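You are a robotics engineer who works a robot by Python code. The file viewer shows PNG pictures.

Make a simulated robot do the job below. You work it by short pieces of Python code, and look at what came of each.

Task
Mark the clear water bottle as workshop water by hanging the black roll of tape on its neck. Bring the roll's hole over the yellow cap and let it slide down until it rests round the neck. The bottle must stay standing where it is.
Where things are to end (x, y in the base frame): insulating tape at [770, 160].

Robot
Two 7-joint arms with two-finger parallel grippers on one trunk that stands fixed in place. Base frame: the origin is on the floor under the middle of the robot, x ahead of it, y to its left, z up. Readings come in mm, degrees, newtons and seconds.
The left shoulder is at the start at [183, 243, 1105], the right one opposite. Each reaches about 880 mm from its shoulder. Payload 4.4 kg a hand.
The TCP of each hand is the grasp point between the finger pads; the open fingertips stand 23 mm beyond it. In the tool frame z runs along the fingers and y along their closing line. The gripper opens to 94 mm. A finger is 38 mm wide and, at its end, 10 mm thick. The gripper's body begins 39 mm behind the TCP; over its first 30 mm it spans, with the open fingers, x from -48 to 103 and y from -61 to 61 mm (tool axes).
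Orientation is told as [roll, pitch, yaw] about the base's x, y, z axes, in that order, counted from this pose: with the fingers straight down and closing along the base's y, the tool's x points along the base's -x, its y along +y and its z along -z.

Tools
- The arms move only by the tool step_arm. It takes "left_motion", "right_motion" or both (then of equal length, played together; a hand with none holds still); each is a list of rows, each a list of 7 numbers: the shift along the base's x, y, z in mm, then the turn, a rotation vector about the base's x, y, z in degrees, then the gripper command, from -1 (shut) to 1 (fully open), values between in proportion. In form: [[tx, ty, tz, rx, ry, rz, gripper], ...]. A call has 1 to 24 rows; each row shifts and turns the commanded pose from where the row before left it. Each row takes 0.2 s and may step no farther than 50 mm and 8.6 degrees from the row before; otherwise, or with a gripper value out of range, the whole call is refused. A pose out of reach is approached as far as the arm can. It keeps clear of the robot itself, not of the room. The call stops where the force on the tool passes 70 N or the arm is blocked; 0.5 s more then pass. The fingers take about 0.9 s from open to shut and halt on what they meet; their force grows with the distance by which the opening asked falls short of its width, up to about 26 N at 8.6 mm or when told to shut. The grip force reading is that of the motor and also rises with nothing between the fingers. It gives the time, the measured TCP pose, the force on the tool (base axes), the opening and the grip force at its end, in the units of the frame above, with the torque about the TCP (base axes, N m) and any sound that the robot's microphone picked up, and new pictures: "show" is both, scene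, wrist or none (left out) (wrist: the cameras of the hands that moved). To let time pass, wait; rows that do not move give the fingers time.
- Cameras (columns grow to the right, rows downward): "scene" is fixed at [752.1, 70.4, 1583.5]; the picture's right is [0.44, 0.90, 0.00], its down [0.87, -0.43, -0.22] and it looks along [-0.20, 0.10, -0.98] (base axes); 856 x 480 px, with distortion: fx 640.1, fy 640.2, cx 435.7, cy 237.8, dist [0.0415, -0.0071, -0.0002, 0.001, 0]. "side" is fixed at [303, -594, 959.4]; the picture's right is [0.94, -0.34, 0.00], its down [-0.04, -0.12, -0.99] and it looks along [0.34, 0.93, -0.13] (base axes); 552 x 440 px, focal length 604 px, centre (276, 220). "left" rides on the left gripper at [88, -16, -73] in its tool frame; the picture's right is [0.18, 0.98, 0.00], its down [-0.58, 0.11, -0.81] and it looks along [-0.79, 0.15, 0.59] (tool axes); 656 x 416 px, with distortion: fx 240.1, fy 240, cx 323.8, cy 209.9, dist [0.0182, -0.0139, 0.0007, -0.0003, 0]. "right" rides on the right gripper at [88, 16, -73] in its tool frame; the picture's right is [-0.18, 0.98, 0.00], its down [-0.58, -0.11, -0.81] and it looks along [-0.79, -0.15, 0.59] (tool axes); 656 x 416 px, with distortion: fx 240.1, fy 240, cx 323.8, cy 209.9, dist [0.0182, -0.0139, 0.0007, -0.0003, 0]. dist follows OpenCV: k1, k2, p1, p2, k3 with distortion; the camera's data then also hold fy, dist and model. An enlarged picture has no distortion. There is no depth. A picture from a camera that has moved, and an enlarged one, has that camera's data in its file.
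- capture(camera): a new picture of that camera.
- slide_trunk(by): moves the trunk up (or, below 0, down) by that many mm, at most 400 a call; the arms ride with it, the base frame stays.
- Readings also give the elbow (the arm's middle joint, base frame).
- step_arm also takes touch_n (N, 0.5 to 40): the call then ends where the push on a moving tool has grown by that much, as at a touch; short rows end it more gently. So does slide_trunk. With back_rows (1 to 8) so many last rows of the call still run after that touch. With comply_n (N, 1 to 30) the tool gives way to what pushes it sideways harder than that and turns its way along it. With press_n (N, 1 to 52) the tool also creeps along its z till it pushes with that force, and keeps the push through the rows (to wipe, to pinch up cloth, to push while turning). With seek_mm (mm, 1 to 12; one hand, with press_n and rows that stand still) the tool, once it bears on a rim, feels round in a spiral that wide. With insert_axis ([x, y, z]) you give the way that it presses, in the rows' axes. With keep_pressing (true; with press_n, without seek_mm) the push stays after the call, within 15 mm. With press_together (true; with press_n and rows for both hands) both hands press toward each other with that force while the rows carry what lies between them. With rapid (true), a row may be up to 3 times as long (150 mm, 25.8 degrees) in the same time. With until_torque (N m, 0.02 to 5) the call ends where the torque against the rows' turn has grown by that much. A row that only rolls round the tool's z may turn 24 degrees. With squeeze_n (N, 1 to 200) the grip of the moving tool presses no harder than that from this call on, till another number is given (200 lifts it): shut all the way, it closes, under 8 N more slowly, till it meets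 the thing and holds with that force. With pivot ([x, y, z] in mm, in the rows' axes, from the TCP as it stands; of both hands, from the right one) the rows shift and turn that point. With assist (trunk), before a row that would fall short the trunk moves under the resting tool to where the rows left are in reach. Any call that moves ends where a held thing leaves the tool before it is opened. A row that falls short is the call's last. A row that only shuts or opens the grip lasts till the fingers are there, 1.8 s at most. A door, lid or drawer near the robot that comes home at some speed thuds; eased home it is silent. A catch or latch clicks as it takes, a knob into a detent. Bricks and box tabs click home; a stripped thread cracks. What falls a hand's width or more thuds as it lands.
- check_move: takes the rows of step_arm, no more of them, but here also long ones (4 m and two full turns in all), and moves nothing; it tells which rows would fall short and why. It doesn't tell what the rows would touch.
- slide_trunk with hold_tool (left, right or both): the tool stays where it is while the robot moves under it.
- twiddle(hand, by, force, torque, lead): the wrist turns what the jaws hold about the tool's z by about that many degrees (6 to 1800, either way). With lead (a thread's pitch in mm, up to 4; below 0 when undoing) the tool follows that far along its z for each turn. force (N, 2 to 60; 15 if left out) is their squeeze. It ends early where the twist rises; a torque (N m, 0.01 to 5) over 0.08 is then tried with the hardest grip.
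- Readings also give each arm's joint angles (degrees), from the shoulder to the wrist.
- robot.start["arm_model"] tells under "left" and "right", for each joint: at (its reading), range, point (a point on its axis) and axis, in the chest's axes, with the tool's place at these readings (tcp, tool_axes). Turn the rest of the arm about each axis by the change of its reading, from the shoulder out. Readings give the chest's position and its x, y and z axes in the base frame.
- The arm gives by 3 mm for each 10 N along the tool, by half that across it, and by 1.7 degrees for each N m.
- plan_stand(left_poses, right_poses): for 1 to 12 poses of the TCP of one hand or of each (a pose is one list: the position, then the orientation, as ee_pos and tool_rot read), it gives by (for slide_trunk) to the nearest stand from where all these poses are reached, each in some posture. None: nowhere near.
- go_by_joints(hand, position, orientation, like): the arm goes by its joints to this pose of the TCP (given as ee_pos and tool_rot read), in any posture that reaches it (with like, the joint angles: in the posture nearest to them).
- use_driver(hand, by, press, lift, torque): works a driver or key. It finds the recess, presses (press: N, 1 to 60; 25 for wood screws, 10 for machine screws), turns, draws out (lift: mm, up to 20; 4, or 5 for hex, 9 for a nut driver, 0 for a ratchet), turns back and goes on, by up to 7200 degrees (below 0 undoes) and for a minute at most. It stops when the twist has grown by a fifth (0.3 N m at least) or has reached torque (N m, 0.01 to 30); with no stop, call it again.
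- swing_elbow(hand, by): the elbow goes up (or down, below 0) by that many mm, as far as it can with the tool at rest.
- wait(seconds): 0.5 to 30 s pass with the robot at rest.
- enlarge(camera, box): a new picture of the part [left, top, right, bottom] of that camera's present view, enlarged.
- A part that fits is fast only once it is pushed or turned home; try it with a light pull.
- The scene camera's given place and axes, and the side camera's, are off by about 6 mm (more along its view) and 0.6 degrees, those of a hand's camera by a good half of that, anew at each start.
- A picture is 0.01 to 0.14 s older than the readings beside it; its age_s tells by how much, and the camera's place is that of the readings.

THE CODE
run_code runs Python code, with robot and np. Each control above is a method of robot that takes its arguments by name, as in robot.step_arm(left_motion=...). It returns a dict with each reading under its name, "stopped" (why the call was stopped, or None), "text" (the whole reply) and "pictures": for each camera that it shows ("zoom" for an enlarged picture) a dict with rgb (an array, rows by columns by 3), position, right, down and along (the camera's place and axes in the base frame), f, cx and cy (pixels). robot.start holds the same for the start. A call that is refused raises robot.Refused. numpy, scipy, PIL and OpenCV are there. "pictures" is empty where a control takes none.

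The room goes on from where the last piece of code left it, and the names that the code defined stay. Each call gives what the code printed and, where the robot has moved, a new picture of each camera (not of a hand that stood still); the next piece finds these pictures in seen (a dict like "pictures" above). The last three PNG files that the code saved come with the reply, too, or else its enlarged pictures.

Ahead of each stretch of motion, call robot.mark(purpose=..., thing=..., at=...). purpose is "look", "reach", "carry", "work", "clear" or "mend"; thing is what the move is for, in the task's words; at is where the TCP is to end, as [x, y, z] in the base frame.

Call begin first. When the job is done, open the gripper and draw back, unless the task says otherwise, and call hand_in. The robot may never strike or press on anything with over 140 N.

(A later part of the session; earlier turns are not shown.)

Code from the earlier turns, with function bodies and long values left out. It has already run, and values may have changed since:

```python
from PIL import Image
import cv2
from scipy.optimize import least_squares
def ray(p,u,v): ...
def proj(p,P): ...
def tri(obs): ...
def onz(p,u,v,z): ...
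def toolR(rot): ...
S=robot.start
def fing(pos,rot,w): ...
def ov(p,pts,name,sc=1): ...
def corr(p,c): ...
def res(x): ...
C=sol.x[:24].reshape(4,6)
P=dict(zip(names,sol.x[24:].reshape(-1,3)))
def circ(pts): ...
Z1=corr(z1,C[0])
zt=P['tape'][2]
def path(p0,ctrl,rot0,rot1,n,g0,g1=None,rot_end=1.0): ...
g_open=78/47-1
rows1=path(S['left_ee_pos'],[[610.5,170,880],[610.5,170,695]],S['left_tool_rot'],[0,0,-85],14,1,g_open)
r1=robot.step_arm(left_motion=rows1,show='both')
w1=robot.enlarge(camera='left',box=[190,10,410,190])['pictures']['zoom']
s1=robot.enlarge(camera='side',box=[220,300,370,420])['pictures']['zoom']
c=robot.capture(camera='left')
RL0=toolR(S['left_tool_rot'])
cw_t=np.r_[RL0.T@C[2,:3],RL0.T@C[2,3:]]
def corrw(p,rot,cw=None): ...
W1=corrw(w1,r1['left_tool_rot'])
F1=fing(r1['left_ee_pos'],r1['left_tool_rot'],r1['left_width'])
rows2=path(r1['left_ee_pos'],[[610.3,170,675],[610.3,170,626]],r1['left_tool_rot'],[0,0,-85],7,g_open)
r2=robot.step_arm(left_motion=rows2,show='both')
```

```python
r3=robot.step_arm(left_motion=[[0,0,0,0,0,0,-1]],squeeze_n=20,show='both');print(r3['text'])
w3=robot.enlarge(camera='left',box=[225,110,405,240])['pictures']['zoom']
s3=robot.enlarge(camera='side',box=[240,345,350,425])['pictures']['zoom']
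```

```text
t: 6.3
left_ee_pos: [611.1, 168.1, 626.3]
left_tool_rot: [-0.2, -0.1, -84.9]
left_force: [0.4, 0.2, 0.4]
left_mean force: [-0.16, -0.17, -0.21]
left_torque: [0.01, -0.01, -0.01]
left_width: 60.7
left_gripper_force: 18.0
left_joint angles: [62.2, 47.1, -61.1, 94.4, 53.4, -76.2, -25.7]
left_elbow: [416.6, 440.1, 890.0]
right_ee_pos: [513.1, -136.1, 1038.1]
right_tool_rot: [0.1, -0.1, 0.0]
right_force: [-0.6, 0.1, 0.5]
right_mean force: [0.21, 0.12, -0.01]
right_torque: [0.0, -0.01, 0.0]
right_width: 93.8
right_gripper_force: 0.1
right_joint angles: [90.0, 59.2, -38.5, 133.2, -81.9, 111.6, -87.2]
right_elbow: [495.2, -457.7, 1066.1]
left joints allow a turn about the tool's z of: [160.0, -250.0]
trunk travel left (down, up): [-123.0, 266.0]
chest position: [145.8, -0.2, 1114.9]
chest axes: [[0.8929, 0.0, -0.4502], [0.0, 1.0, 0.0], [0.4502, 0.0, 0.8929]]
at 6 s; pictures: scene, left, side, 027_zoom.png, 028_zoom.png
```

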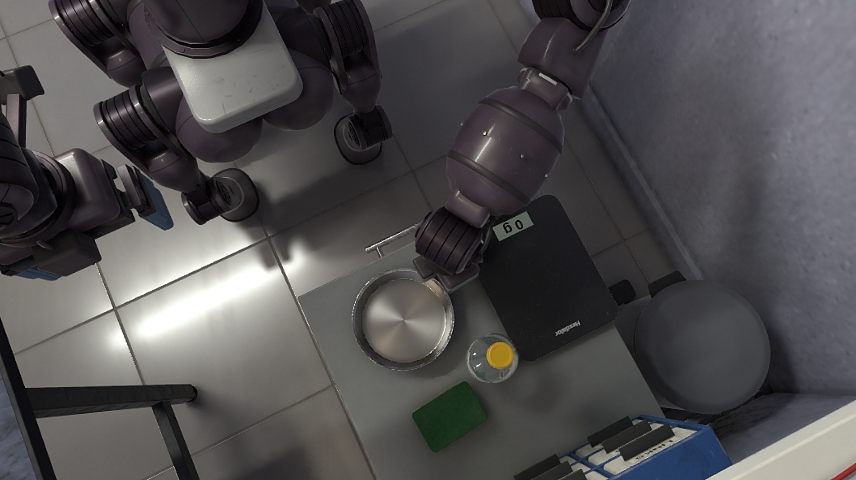

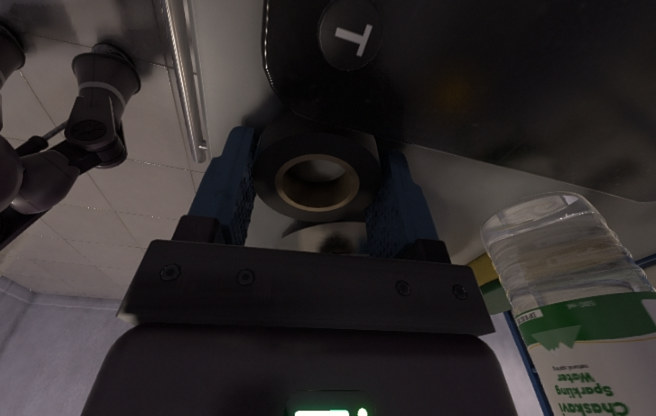

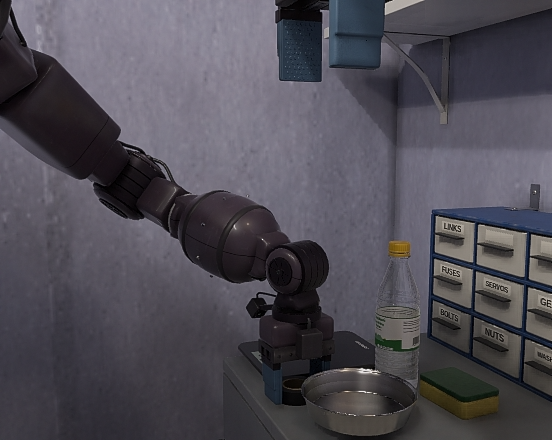

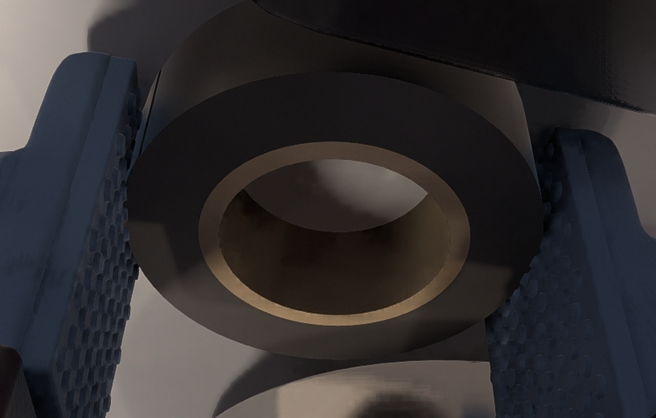

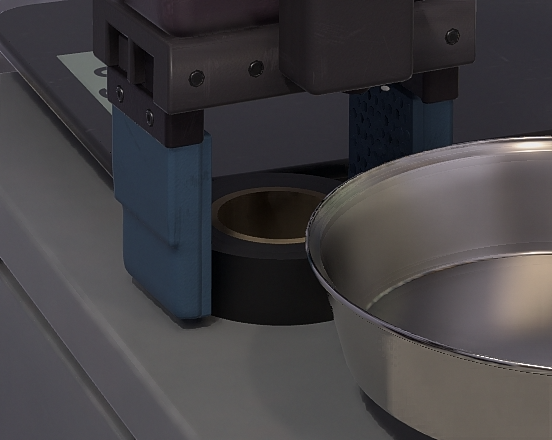

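```python
p0=np.array(r3['left_ee_pos'])
lift=[[0,0,4,0,0,0,-1],[-.3,0,8,0,0,0,-1],[-.7,.7,13,0,0,0,-1],[-.5,.8,19,0,0,0,-1]]
p1=p0+np.sum(np.array(lift)[:,:3],0)
goal=np.array([768.5,155.8,856])
pts=[p1,p1+[0,0,130],np.array([615,168,900]),np.array([715,160,905]),goal+[0,0,38],goal]
def bez(t):
    q=pts
    while len(q)>1:q=[a*(1-t)+b*t for a,b in zip(q,q[1:])]
    return q[0]
T=np.linspace(0,1,600);B=np.array([bez(t) for t in T]);L=np.r_[0,np.cumsum(np.linalg.norm(np.diff(B,axis=0),axis=1))]
v=np.array([.8,1,1,1,1,1,1,1,.9,.75,.55,.35,.18]);s=np.r_[0,np.cumsum(v)]/v.sum()*L[-1]
Pp=np.array([bez(np.interp(a,L,T)) for a in s]);print(Pp)
clear=min(np.hypot(max(0,752-(b[0]+48)),max(0,b[2]-27-816.3)) for b in B[B[:,0]<755]);print('clear',clear)
rows3=lift+[[*map(float,d),0,0,0,-1] for d in np.diff(Pp,axis=0)]
ck=robot.check_move(left_motion=rows3)['text'];print(ck)
if clear>20 and 'every row' in ck:
    robot.mark(purpose='carry',thing='black roll of tape',at=goal.tolist())
    r4=robot.step_arm(left_motion=rows3,show='both');print(r4['text'])
    w4=robot.enlarge(camera='left',box=[225,90,405,230])['pictures']['zoom']
    s4=robot.enlarge(camera='side',box=[350,190,450,270])['pictures']['zoom']
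    zr4=robot.enlarge(camera='right',box=[480,140,590,210])['pictures']['zoom']
```

```text
[[609.6  169.6  670.3 ]
 [609.75 169.57 696.14]
 [610.74 169.42 728.43]
 [613.45 169.09 760.62]
 [618.98 168.5  792.42]
 [628.89 167.53 823.11]
 [644.99 166.04 850.98]
 [668.36 164.   872.99]
 [697.65 161.53 886.  ]
 [726.39 159.17 888.63]
 [749.72 157.29 882.93]
 [763.5  156.19 872.07]
 [767.96 155.84 861.78]
 [768.5  155.8  856.  ]]
clear 36.7457394660164
every row is in reach
t: 10.1
left_ee_pos: [767.6, 154.1, 855.4]
left_tool_rot: [-0.2, -0.1, -85.0]
left_force: [0.3, -0.8, -0.5]
left_torque: [0.03, 0.0, -0.01]
left_width: 60.7
left_gripper_force: 18.1
left_joint angles: [86.6, 46.6, -52.6, 81.1, 71.1, -94.3, -36.5]
left_elbow: [517.1, 394.4, 1000.7]
right_ee_pos: [513.1, -136.1, 1038.1]
right_tool_rot: [0.1, -0.1, 0.0]
right_force: [0.2, 0.7, -0.3]
right_torque: [0.01, 0.02, 0.03]
right_width: 93.8
right_gripper_force: 0.1
right_joint angles: [90.2, 59.2, -38.4, 133.3, -81.8, 111.7, -87.1]
right_elbow: [499.2, -457.8, 1068.5]
left joints allow a turn about the tool's z of: [130.0, -220.0]
trunk travel left (down, up): [-123.0, 266.0]
chest position: [146.2, -0.1, 1114.3]
chest axes: [[0.8921, -0.0001, -0.4519], [0.0, 1.0, -0.0001], [0.4519, 0.0, 0.8921]]
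at 10 s; pictures: scene, left, side, 032_zoom.png, 033_zoom.png, 034_zoom.png
```

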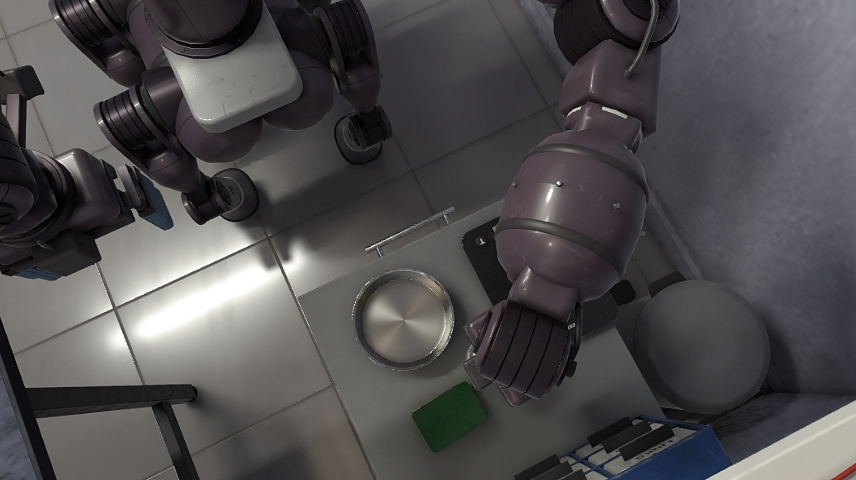

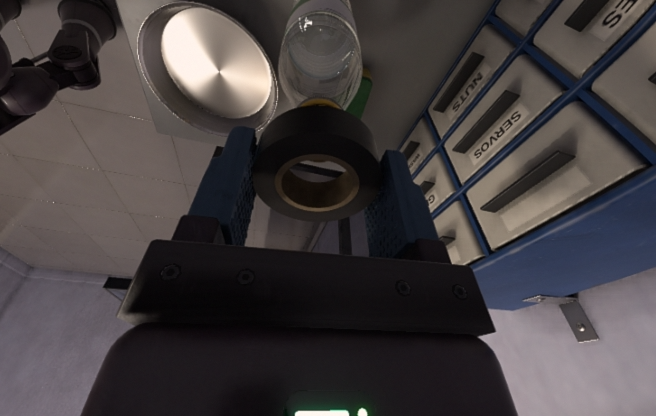

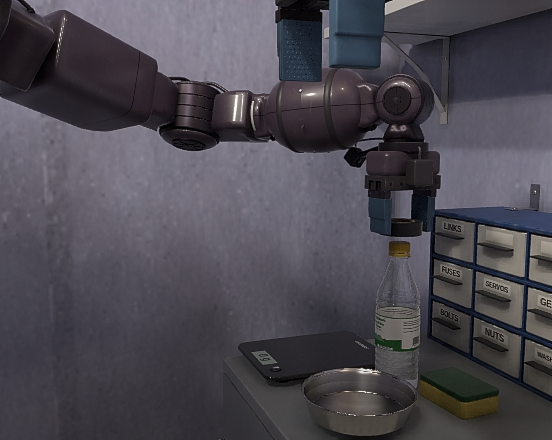

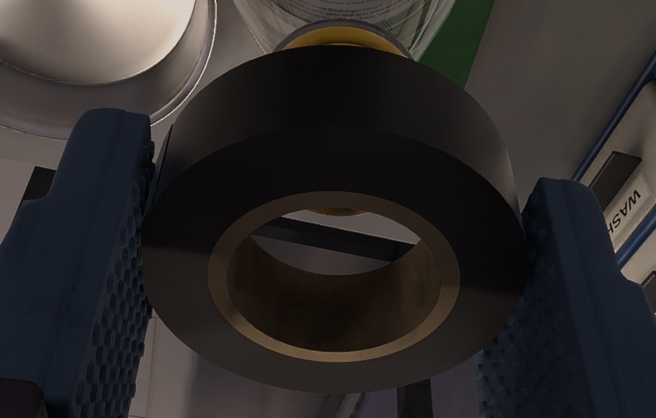

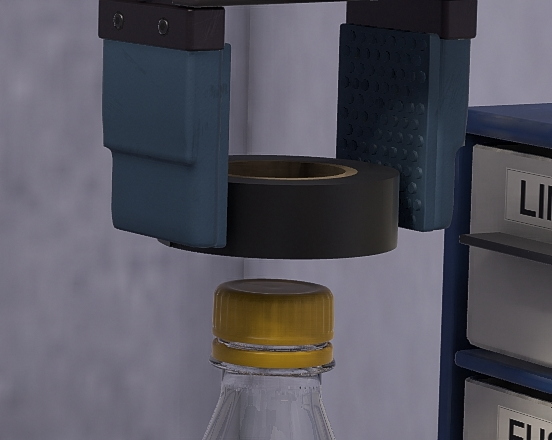

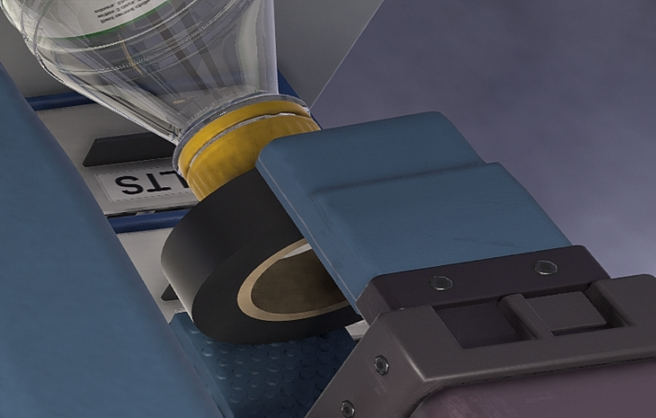

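```python
w4a=robot.enlarge(camera='left',box=[265,70,375,140])['pictures']['zoom']
w4b=robot.enlarge(camera='left',box=[262,147,372,217])['pictures']['zoom']
def gam(p,g=.55): return (255*(p['rgb']/255.)**g).astype(np.uint8)
Image.fromarray(np.vstack([gam(w4a),gam(w4b)])).save('a.png')
Image.fromarray(cv2.resize(gam(s4,.7),None,fx=2,fy=2,interpolation=cv2.INTER_CUBIC)).save('b.png')
Image.fromarray(cv2.resize(gam(zr4,.8)[60:380,130:430],None,fx=3,fy=3,interpolation=cv2.INTER_CUBIC)).save('c.png')
```

```text
at 10 s; pictures: a.png, b.png, c.png
```

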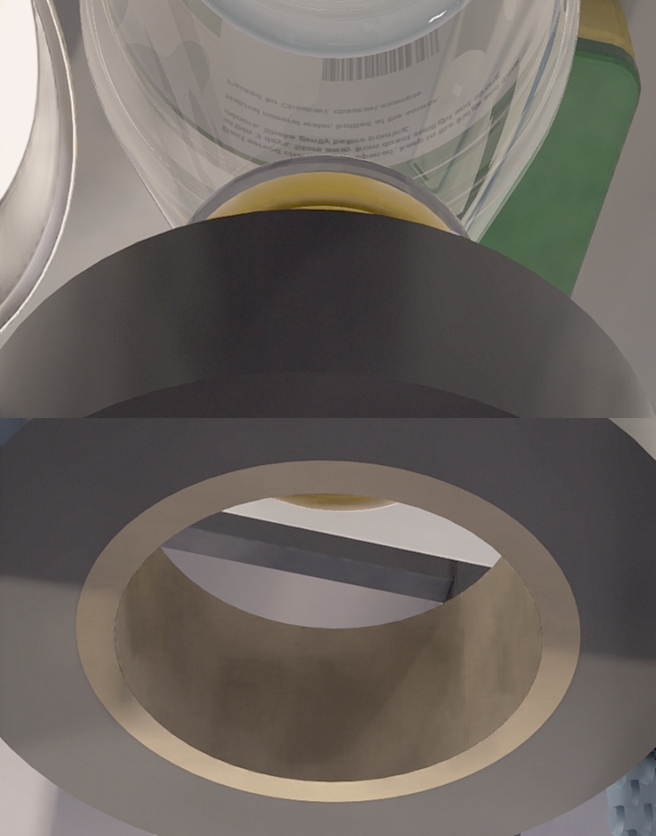

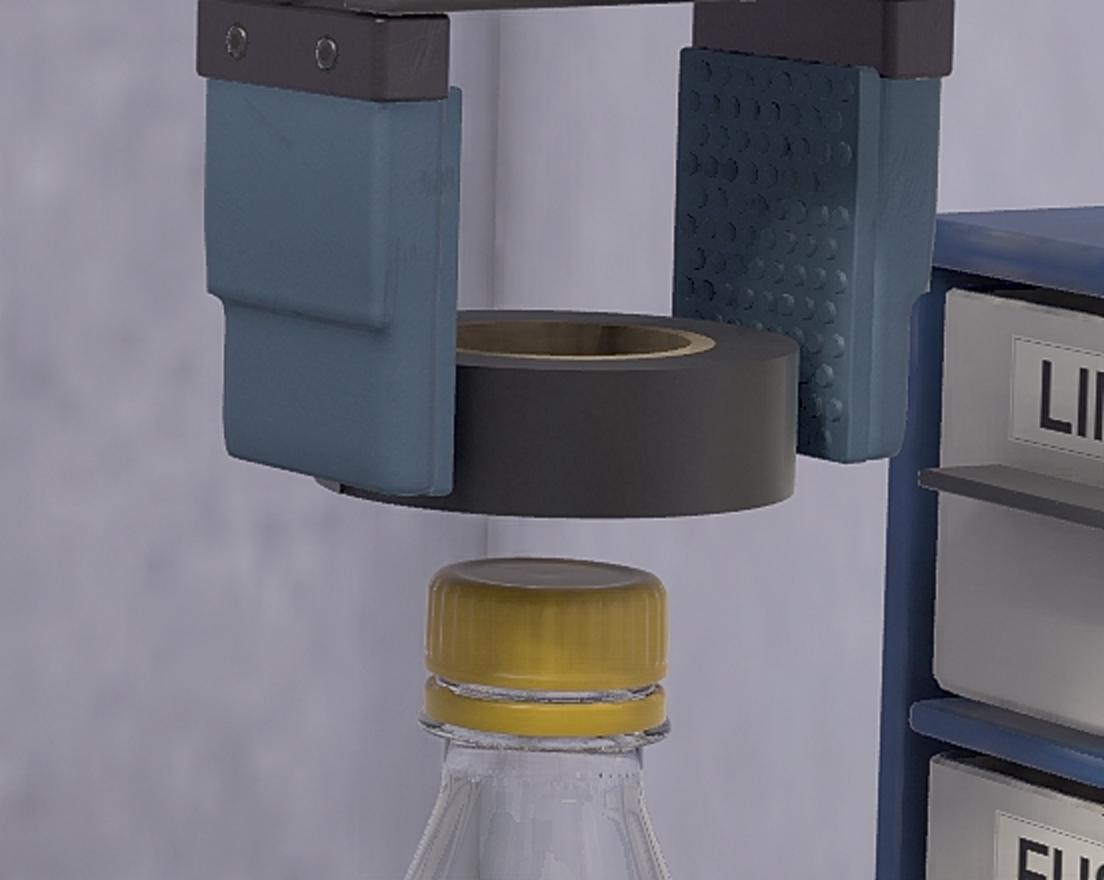

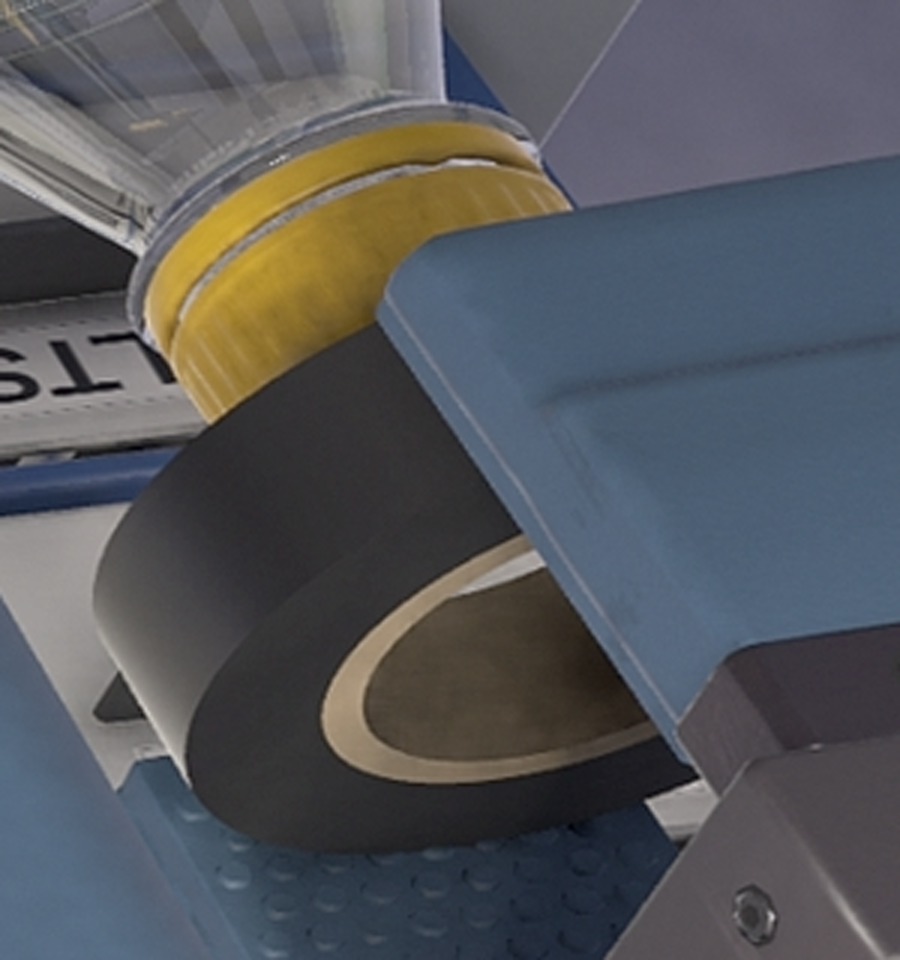

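```python
from scipy.ndimage import map_coordinates, gaussian_filter
def ring(c,z,r,n=720):
    a=np.linspace(0,2*np.pi,n,endpoint=False);return np.c_[c[0]+r*np.cos(a),c[1]+r*np.sin(a),np.full(n,z)]
def sdist(p,c,z,r,pix,normals=False):
    q=proj(p,ring(c,z,r));t=np.roll(q,-1,0)-np.roll(q,1,0);nn=np.c_[t[:,1],-t[:,0]];nn/=np.linalg.norm(nn,axis=1)[:,None]
    pix=np.array(pix,float);i=np.argmin(((pix[:,None]-q[None])**2).sum(2),1)
    return nn[i] if normals else ((pix-q[i])*nn[i]).sum(1)
b2=lambda L:[((u+.5)/2-.5,(v+.5)/2-.5) for u,v in L]
c3=lambda L:[((u+.5)/3-.5+130,(v+.5)/3-.5+60) for u,v in L]
lo=lambda L:[(u,v-418) for u,v in L]
E=[('s',s4,'Ob',b2([(360,500),(450,513),(555,517),(660,517),(750,509),(793,492)])),
('s',s4,'Ot',b2([(480,310),(560,310),(660,315),(800,343)])),
('s',s4,'Ct',b2([(715,343),(560,361),(470,355),(650,358)])),
('s',s4,'band',b2([(424,715),(545,735),(666,718),(480,731),(610,733)])),
('s',s4,'mid',b2([(425,650),(667,650)])),
('w',w4b,'Ct',lo([(76,630),(328,460.5),(580.5,632),(328,801.5)])),
('w',w4b,'It',lo([(114,637),(328,493),(543,638),(328,781.5)])),
('w',w4b,'Ib',lo([(332,628.5),(162,546),(501,558),(440,604)])),
('w',w4a,'Ob',[(315,209),(189,222),(472,241),(569,295),(20,320)]),
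('w',w4a,'band',[(328,171.5),(210,217),(453,233),(260,183),(400,189)]),
('r',zr4,'Ct',c3([(322,715),(440,783),(520,536),(650,740)])),
('r',zr4,'It',c3([(364,705),(460,760)])),
('r',zr4,'Ot',c3([(186,755),(355,853),(600,815)])),
('r',zr4,'Ob',c3([(94,605),(210,426),(375,322)])),
('r',zr4,'band',c3([(144,305),(450,120),(300,160)])),
('r',zr4,'mid',c3([(188,392),(566,198)]))]
def model(x):
    t=x[:2];tz=x[2];h=x[3];Ro,Rc,Ri=x[4:7];c=x[7:9];zb,rb=x[9:11]
    return {'Ot':(t,tz,Ro),'Ob':(t,tz-h,Ro),'Ct':(t,tz,Rc),'It':(t,tz,Ri),'Ib':(t,tz-h,Ri),'band':(c,zb,rb),'mid':(c,zb+9,rb)}
def cams(x,rot):
    return {'s':lambda p:corr(p,C[1]),'w':lambda p:corrw(p,rot,cw_t+x[11:17]),'r':lambda p:corr(p,C[3]+x[17:23])}
def resE(x,E,rot):
    M=model(x);K=cams(x,rot);r=[]
    for c,p,n,pix in E:r+=list(sdist(K[c](p),*M[n],pix)/(.7 if c!='w' else 1))
    r+=list((x[3:7]-[19,31.1,20.5,17.22])/.15)+list(x[11:14]/2)+list(x[14:17]/.25)+list(x[17:20]/2)+list(x[20:23]/.25)
    r+=list((x[7:9]-P['cap'][:2])/1)
    return np.array(r)
x0=np.r_[767.5,155.8,847.5,19,31.1,20.5,17.22,768.7,157.2,797,15.5,np.zeros(12)]
so=least_squares(resE,x0,args=(E,r4['left_tool_rot']),loss='soft_l1',diff_step=None)
def snap(p,pix,nn,w=3):
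    im=gaussian_filter(np.sqrt(p['rgb'].astype(float)),(.7,.7,0));out=[]
    for q,n in zip(np.array(pix,float),nn):
        s=np.arange(-w,w+.01,.1);xy=q+s[:,None]*n
        g=sum((map_coordinates(im[...,k],[xy[:,1]+.7*n[1],xy[:,0]+.7*n[0]],order=1)-map_coordinates(im[...,k],[xy[:,1]-.7*n[1],xy[:,0]-.7*n[0]],order=1))**2 for k in range(3))
        i=np.argmax(g);out.append(xy[i] if 0<i<len(s)-1 else q)
    return out
print(so.x,so.cost,'cap-tape',so.x[7:9]-so.x[:2])
M=model(so.x);K=cams(so.x,r4['left_tool_rot'])
E2=[(c,p,n,snap(p,pix,sdist(K[c](p),*M[n],pix,True),2 if c!='w' else 3)) for c,p,n,pix in E]
so=least_squares(resE,so.x,args=(E2,r4['left_tool_rot']),loss='soft_l1')
print(so.x,so.cost,'cap-tape',so.x[7:9]-so.x[:2]);print(so.fun)
cov=np.linalg.inv(so.jac.T@so.jac);J=np.zeros((2,23));J[:,:2]=-np.eye(2);J[:,7:9]=np.eye(2);print(np.sqrt(np.diag(J@cov@J.T)))
```

```text
[767.84 156.06 847.83  19.    31.19  20.45  17.37 768.07 156.87 797.81
  15.96   1.51   1.59   0.99   0.24  -0.06  -0.04   0.31   0.65  -3.66
  -0.01  -0.01   0.03] 17.64545711858344 cap-tape [0.23 0.81]
[767.88 156.05 847.87  18.98  31.11  20.43  17.38 768.24 156.93 797.63
  15.78   1.37   1.32   0.96   0.    -0.01  -0.04   1.01   1.25  -3.99
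   0.     0.01   0.03] 19.190756735995887 cap-tape [0.37 0.88]
[ 0.65  0.49  0.76  0.33 -0.13  0.08  0.1   0.31  0.54  0.08 -0.73 -0.49
 -0.88 -0.24 -0.16  1.17 -0.62  0.07  0.31 -0.47  2.01  0.18  0.41  0.68
 -0.38 -0.68 -0.12 -0.63 -0.29 -0.08  0.13  0.47  3.5   0.18  0.04  0.31
 -4.05  0.05  0.03  4.07  0.25 -0.36 -0.2  -0.36 -0.55  0.   -0.09  0.02
 -0.1   0.56 -0.02  0.15 -0.55  0.28  0.19 -0.04  0.36 -0.75 -0.26 -2.5
 -0.15  0.03 -0.5   1.07  0.69  0.66  0.48  0.   -0.05 -0.14  0.51  0.62
 -1.99  0.    0.02  0.11 -0.47 -0.3 ]
[0.14 0.12]
at 10 s; pictures: none, as the robot has not moved
```

```python
tgt=np.array(r4['left_ee_pos'][:2])+(so.x[7:9]-so.x[:2]);print(tgt)
robot.mark(purpose='carry',thing='black roll of tape',at=[*map(float,tgt.round(1)),805])
d=tgt-np.array(r4['left_ee_pos'][:2])
r5=robot.step_arm(left_motion=[[d[0]*.6,d[1]*.6,-3.5,0,0,0,-1],[d[0]*.4,d[1]*.4,-4,0,0,0,-1],[0,0,-3,0,0,0,-1]],touch_n=3,show='both');print(r5['text'])
w5=robot.enlarge(camera='left',box=[225,90,405,230])['pictures']['zoom']
s5=robot.enlarge(camera='side',box=[350,190,450,270])['pictures']['zoom']
```

```text
[767.97 154.98]
t: 11.1
left_ee_pos: [768.5, 154.9, 845.2]
left_tool_rot: [-0.2, 0.0, -84.9]
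left_force: [-0.2, 0.5, 0.9]
left_torque: [-0.02, 0.03, 0.03]
left_width: 60.7
left_gripper_force: 18.0
left_joint angles: [86.0, 46.3, -52.9, 80.6, 70.6, -93.5, -36.7]
left_elbow: [516.0, 394.2, 995.2]
right_ee_pos: [513.1, -136.0, 1038.0]
right_tool_rot: [0.1, -0.1, 0.0]
right_force: [0.7, 0.6, -0.5]
right_torque: [-0.01, 0.0, 0.0]
right_width: 93.8
right_gripper_force: 0.1
right_joint angles: [90.1, 59.2, -38.4, 133.3, -81.8, 111.7, -87.1]
right_elbow: [499.2, -457.8, 1068.5]
left joints allow a turn about the tool's z of: [130.0, -220.0]
trunk travel left (down, up): [-123.0, 266.0]
chest position: [146.3, -0.1, 1114.3]
chest axes: [[0.8921, -0.0001, -0.4519], [0.0, 1.0, -0.0001], [0.4519, 0.0001, 0.8921]]
at 11 s; pictures: scene, left, side, 039_zoom.png, 040_zoom.png
```

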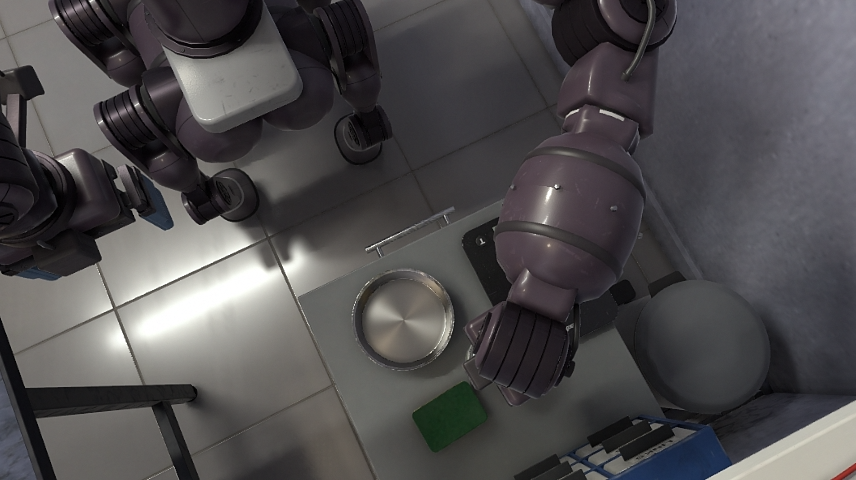

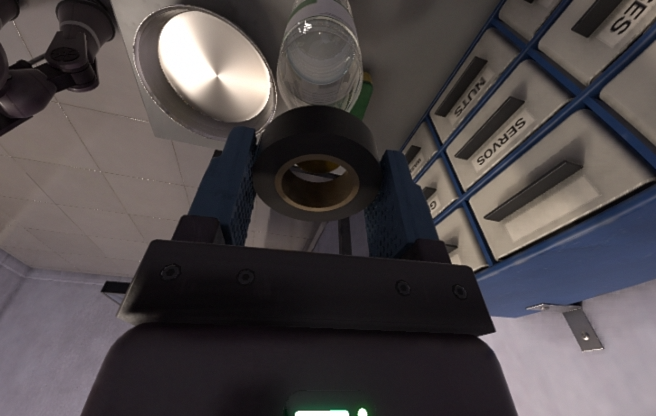

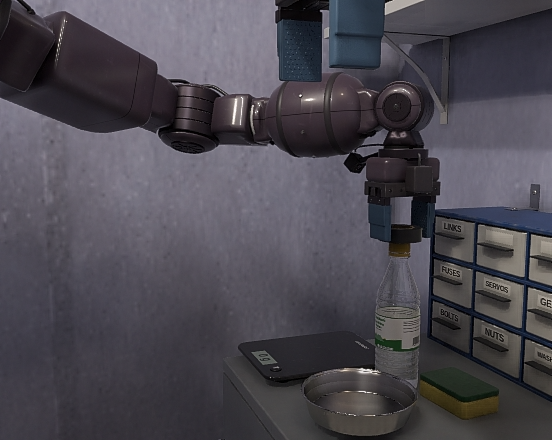

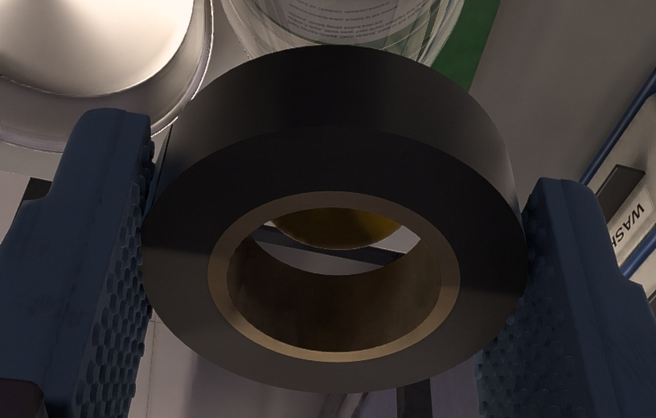

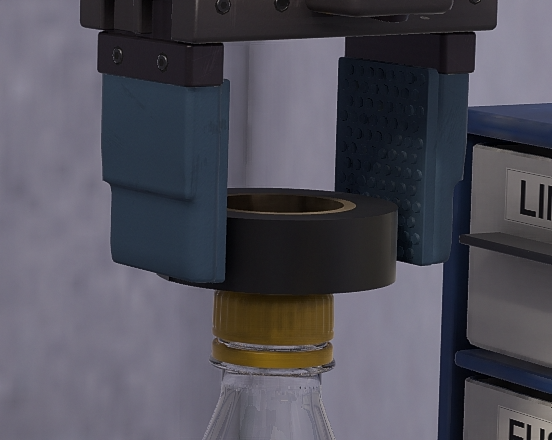

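```python
dz=[2.5,3,4,5,5,5,5,4,3,2,1.5,1,1]
rows6=[[-.4 if i==0 else 0,0.1 if i==0 else 0,-a,0,0,0,-1] for i,a in enumerate(dz)]
r6=robot.step_arm(left_motion=rows6,touch_n=2.5,show='both');print(r6['text'])
w6=robot.enlarge(camera='left',box=[225,90,405,250])['pictures']['zoom']
s6=robot.enlarge(camera='side',box=[350,225,450,305])['pictures']['zoom']
```

```text
t: 14.2
left_ee_pos: [768.9, 155.9, 802.4]
left_tool_rot: [-0.2, -0.1, -84.9]
left_force: [-0.2, 0.1, -0.5]
left_torque: [0.02, -0.01, -0.01]
left_width: 60.7
left_gripper_force: 17.8
left_joint angles: [83.4, 44.5, -54.0, 77.8, 68.2, -89.9, -38.2]
left_elbow: [510.4, 387.1, 978.4]
right_ee_pos: [513.1, -136.1, 1038.0]
right_tool_rot: [0.1, -0.1, 0.0]
right_force: [0.0, 0.8, -0.3]
right_torque: [-0.01, -0.01, -0.04]
right_width: 93.8
right_gripper_force: 0.1
right_joint angles: [90.1, 59.2, -38.4, 133.3, -81.8, 111.7, -87.1]
right_elbow: [499.2, -457.8, 1068.5]
left joints allow a turn about the tool's z of: [130.0, -240.0]
trunk travel left (down, up): [-123.0, 266.0]
chest position: [146.2, -0.3, 1114.4]
chest axes: [[0.8921, 0.0, -0.4518], [0.0, 1.0, 0.0001], [0.4518, 0.0, 0.8921]]
at 14 s; pictures: scene, left, side, 043_zoom.png, 044_zoom.png
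```

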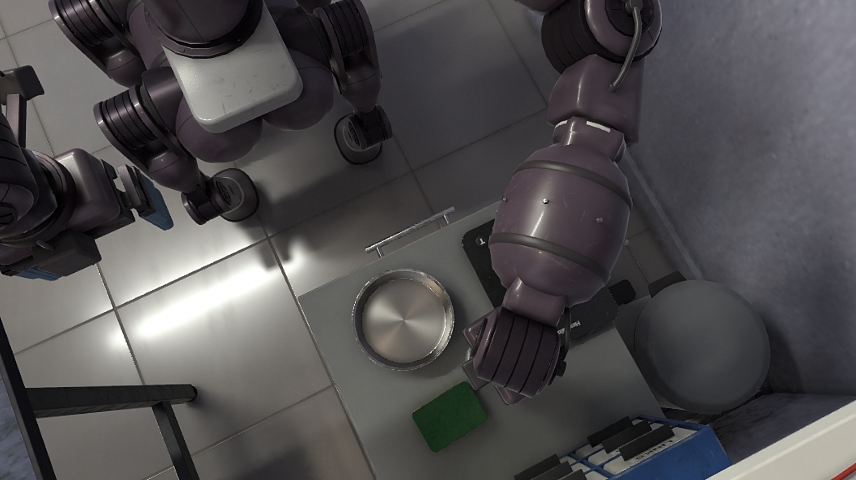

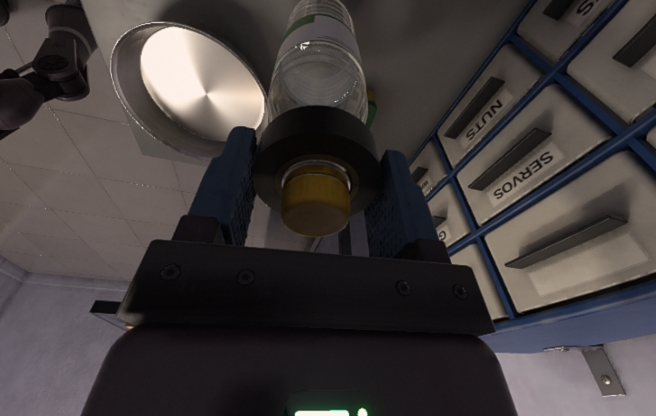

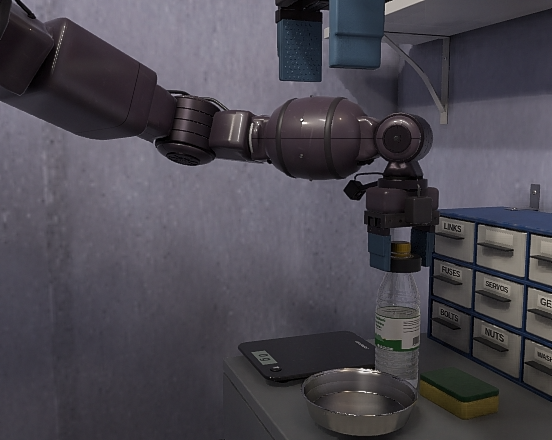

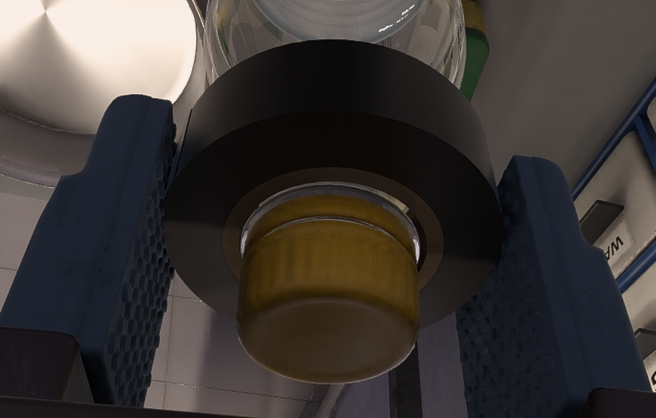

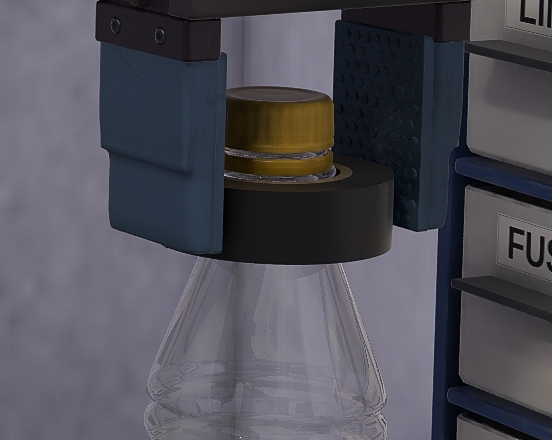

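```python
rows7=[[-.3 if i<2 else 0,-.3 if i<2 else 0,-1,0,0,0,-1] for i in range(6)]
r7=robot.step_arm(left_motion=rows7,touch_n=2,show='both');print(r7['text'])
s7=robot.enlarge(camera='side',box=[350,225,450,305])['pictures']['zoom']
```

```text
t: 16.2
left_ee_pos: [767.7, 154.9, 799.0]
left_tool_rot: [-0.2, 0.0, -84.9]
left_force: [0.6, 0.5, 0.4]
left_torque: [0.0, -0.02, 0.0]
left_width: 60.7
left_gripper_force: 17.8
left_joint angles: [83.2, 44.2, -54.2, 77.7, 67.9, -89.6, -38.2]
left_elbow: [512.1, 385.9, 977.0]
right_ee_pos: [513.0, -136.1, 1038.0]
right_tool_rot: [0.1, 0.0, 0.0]
right_force: [0.0, 0.0, 0.9]
right_torque: [0.0, 0.01, 0.03]
right_width: 93.8
right_gripper_force: 0.1
right_joint angles: [90.1, 59.2, -38.4, 133.3, -81.8, 111.7, -87.1]
right_elbow: [499.2, -457.8, 1068.5]
left joints allow a turn about the tool's z of: [130.0, -240.0]
trunk travel left (down, up): [-123.0, 266.0]
chest position: [146.2, -0.2, 1114.3]
chest axes: [[0.8921, 0.0, -0.4518], [0.0, 1.0, 0.0], [0.4518, 0.0, 0.8921]]
stopped in row 6 (left hand): the force on the tool changed by as much as was asked; the commanded pose now lies on the row's line, as far along as the tool got
at 16 s; pictures: scene, left, side, 047_zoom.png
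```

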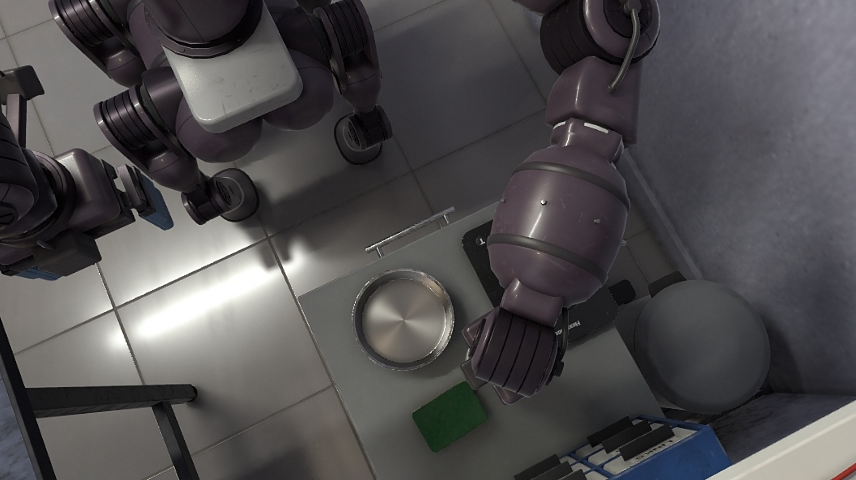

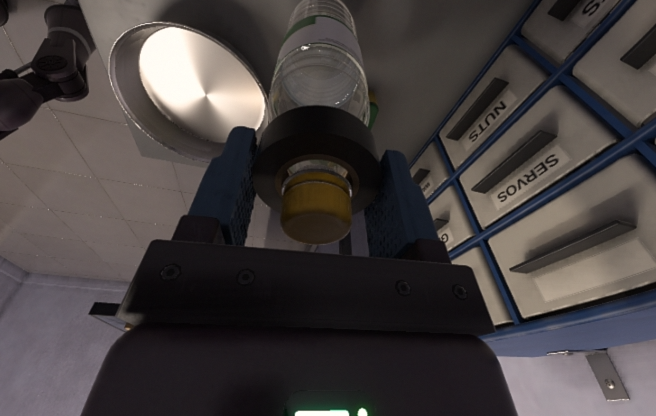

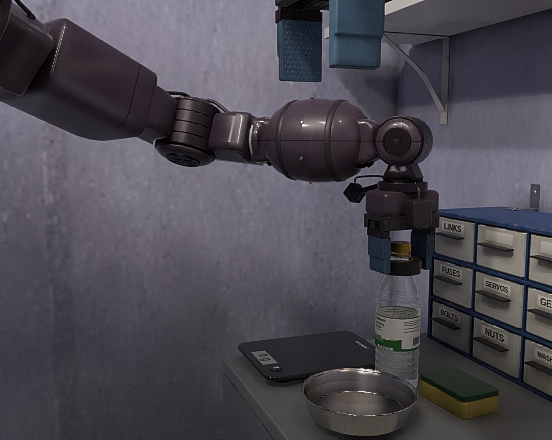

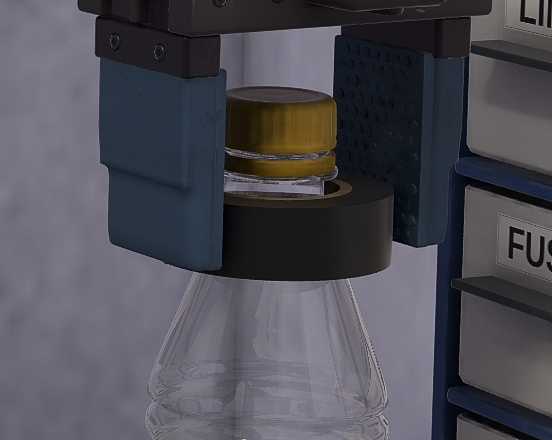

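```python
p=np.array(r7['left_ee_pos']);end=[665,205,925]
rows8=[[0,0,0,0,0,0,1]]+path(p,[p+[0,0,90],p+[0,0,126],end],r7['left_tool_rot'],r7['left_tool_rot'],9,1)
print(p+np.cumsum(np.array(rows8)[:,:3],0))
ck=robot.check_move(left_motion=rows8)['text'];print(ck)
robot.mark(purpose='clear',thing='black roll of tape',at=end)
r8=robot.step_arm(left_motion=rows8[:1]);print(r8['left_width'],r8['stopped'])
if r8['left_width']>85 and 'every row' in ck:
    r9=robot.step_arm(left_motion=rows8[1:],show='both');print(r9['text'])
e1=robot.enlarge(camera='side',box=[350,225,450,305])
e2=robot.enlarge(camera='scene',box=[445,320,545,395])
e3=robot.enlarge(camera='scene',box=[330,200,560,380])
```

```text
[[767.7  154.9  799.  ]
 [767.69 154.9  808.87]
 [767.53 154.98 828.6 ]
 [765.94 155.76 858.13]
 [759.47 158.91 886.73]
 [742.48 167.2  908.97]
 [717.9  179.2  919.86]
 [691.58 192.03 924.01]
 [673.87 200.67 924.9 ]
 [665.   205.   925.  ]]
every row is in reach
93.7 None
t: 19.1
left_ee_pos: [663.5, 205.3, 923.6]
left_tool_rot: [-0.1, -0.1, -84.9]
left_force: [-0.1, 0.0, 0.3]
left_torque: [0.03, 0.01, -0.02]
left_width: 93.7
left_gripper_force: 0.1
left_joint angles: [80.3, 61.9, -44.8, 108.2, 79.2, -100.7, -25.3]
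left_elbow: [467.9, 484.9, 1027.9]
right_ee_pos: [513.1, -136.0, 1038.0]
right_tool_rot: [0.1, -0.1, 0.0]
right_force: [-0.2, 0.7, 0.7]
right_torque: [0.0, 0.01, 0.0]
right_width: 93.8
right_gripper_force: 0.0
right_joint angles: [90.2, 59.2, -38.4, 133.3, -81.8, 111.7, -87.1]
right_elbow: [499.2, -457.8, 1068.5]
left joints allow a turn about the tool's z of: [140.0, -200.0]
trunk travel left (down, up): [-123.0, 266.0]
chest position: [146.2, -0.2, 1114.2]
chest axes: [[0.8919, 0.0, -0.4521], [0.0, 1.0, -0.0001], [0.4521, 0.0, 0.8919]]
at 19 s; pictures: scene, left, side, 052_zoom.png, 053_zoom.png, 054_zoom.png
```

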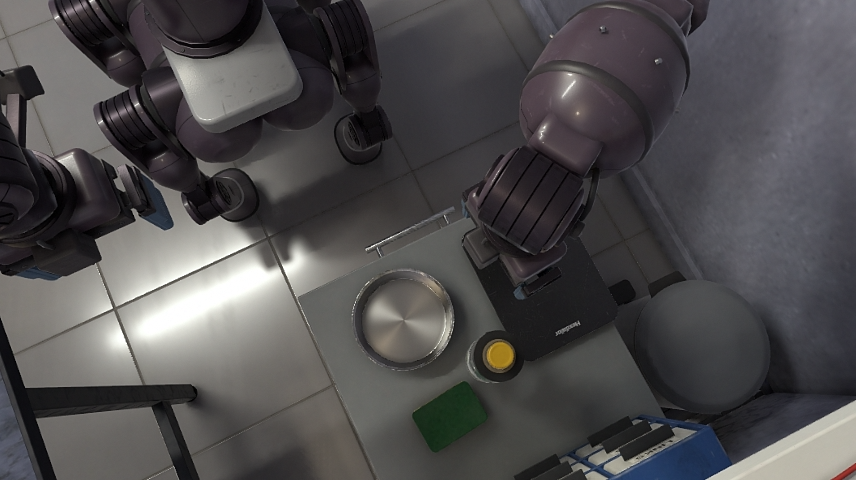

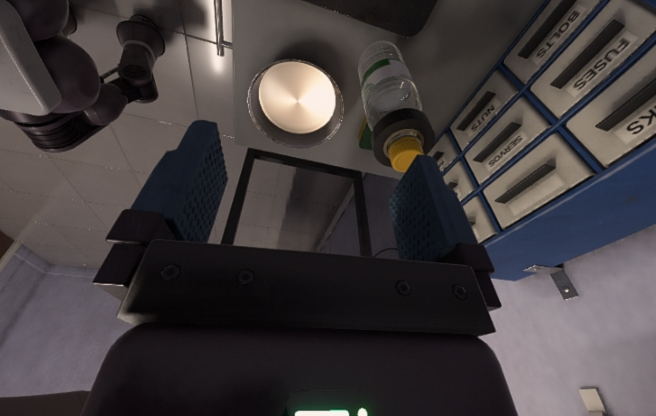

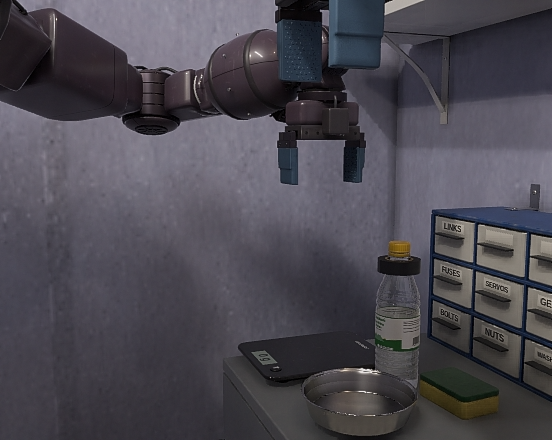

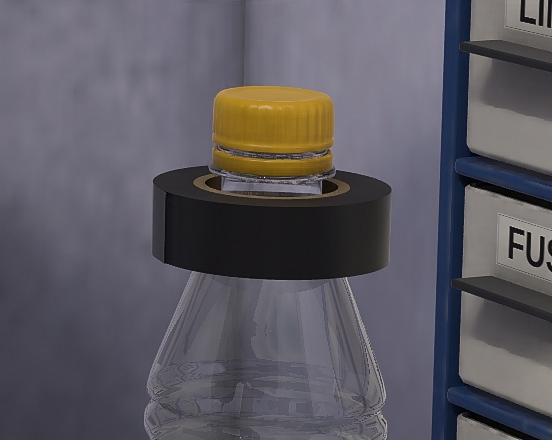

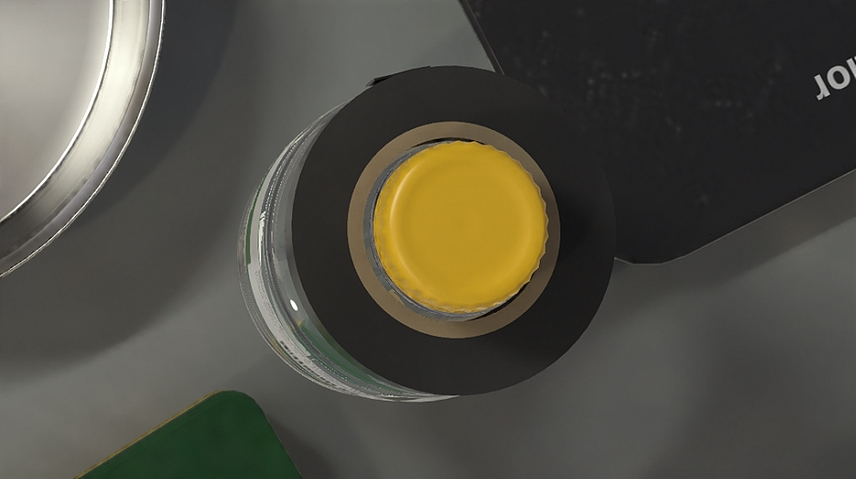

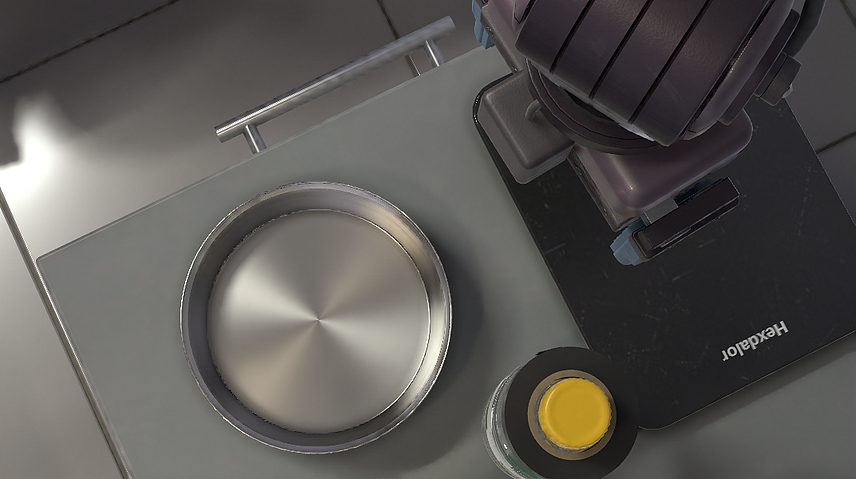

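Request:
hand_in()

```text
Handed in.
```

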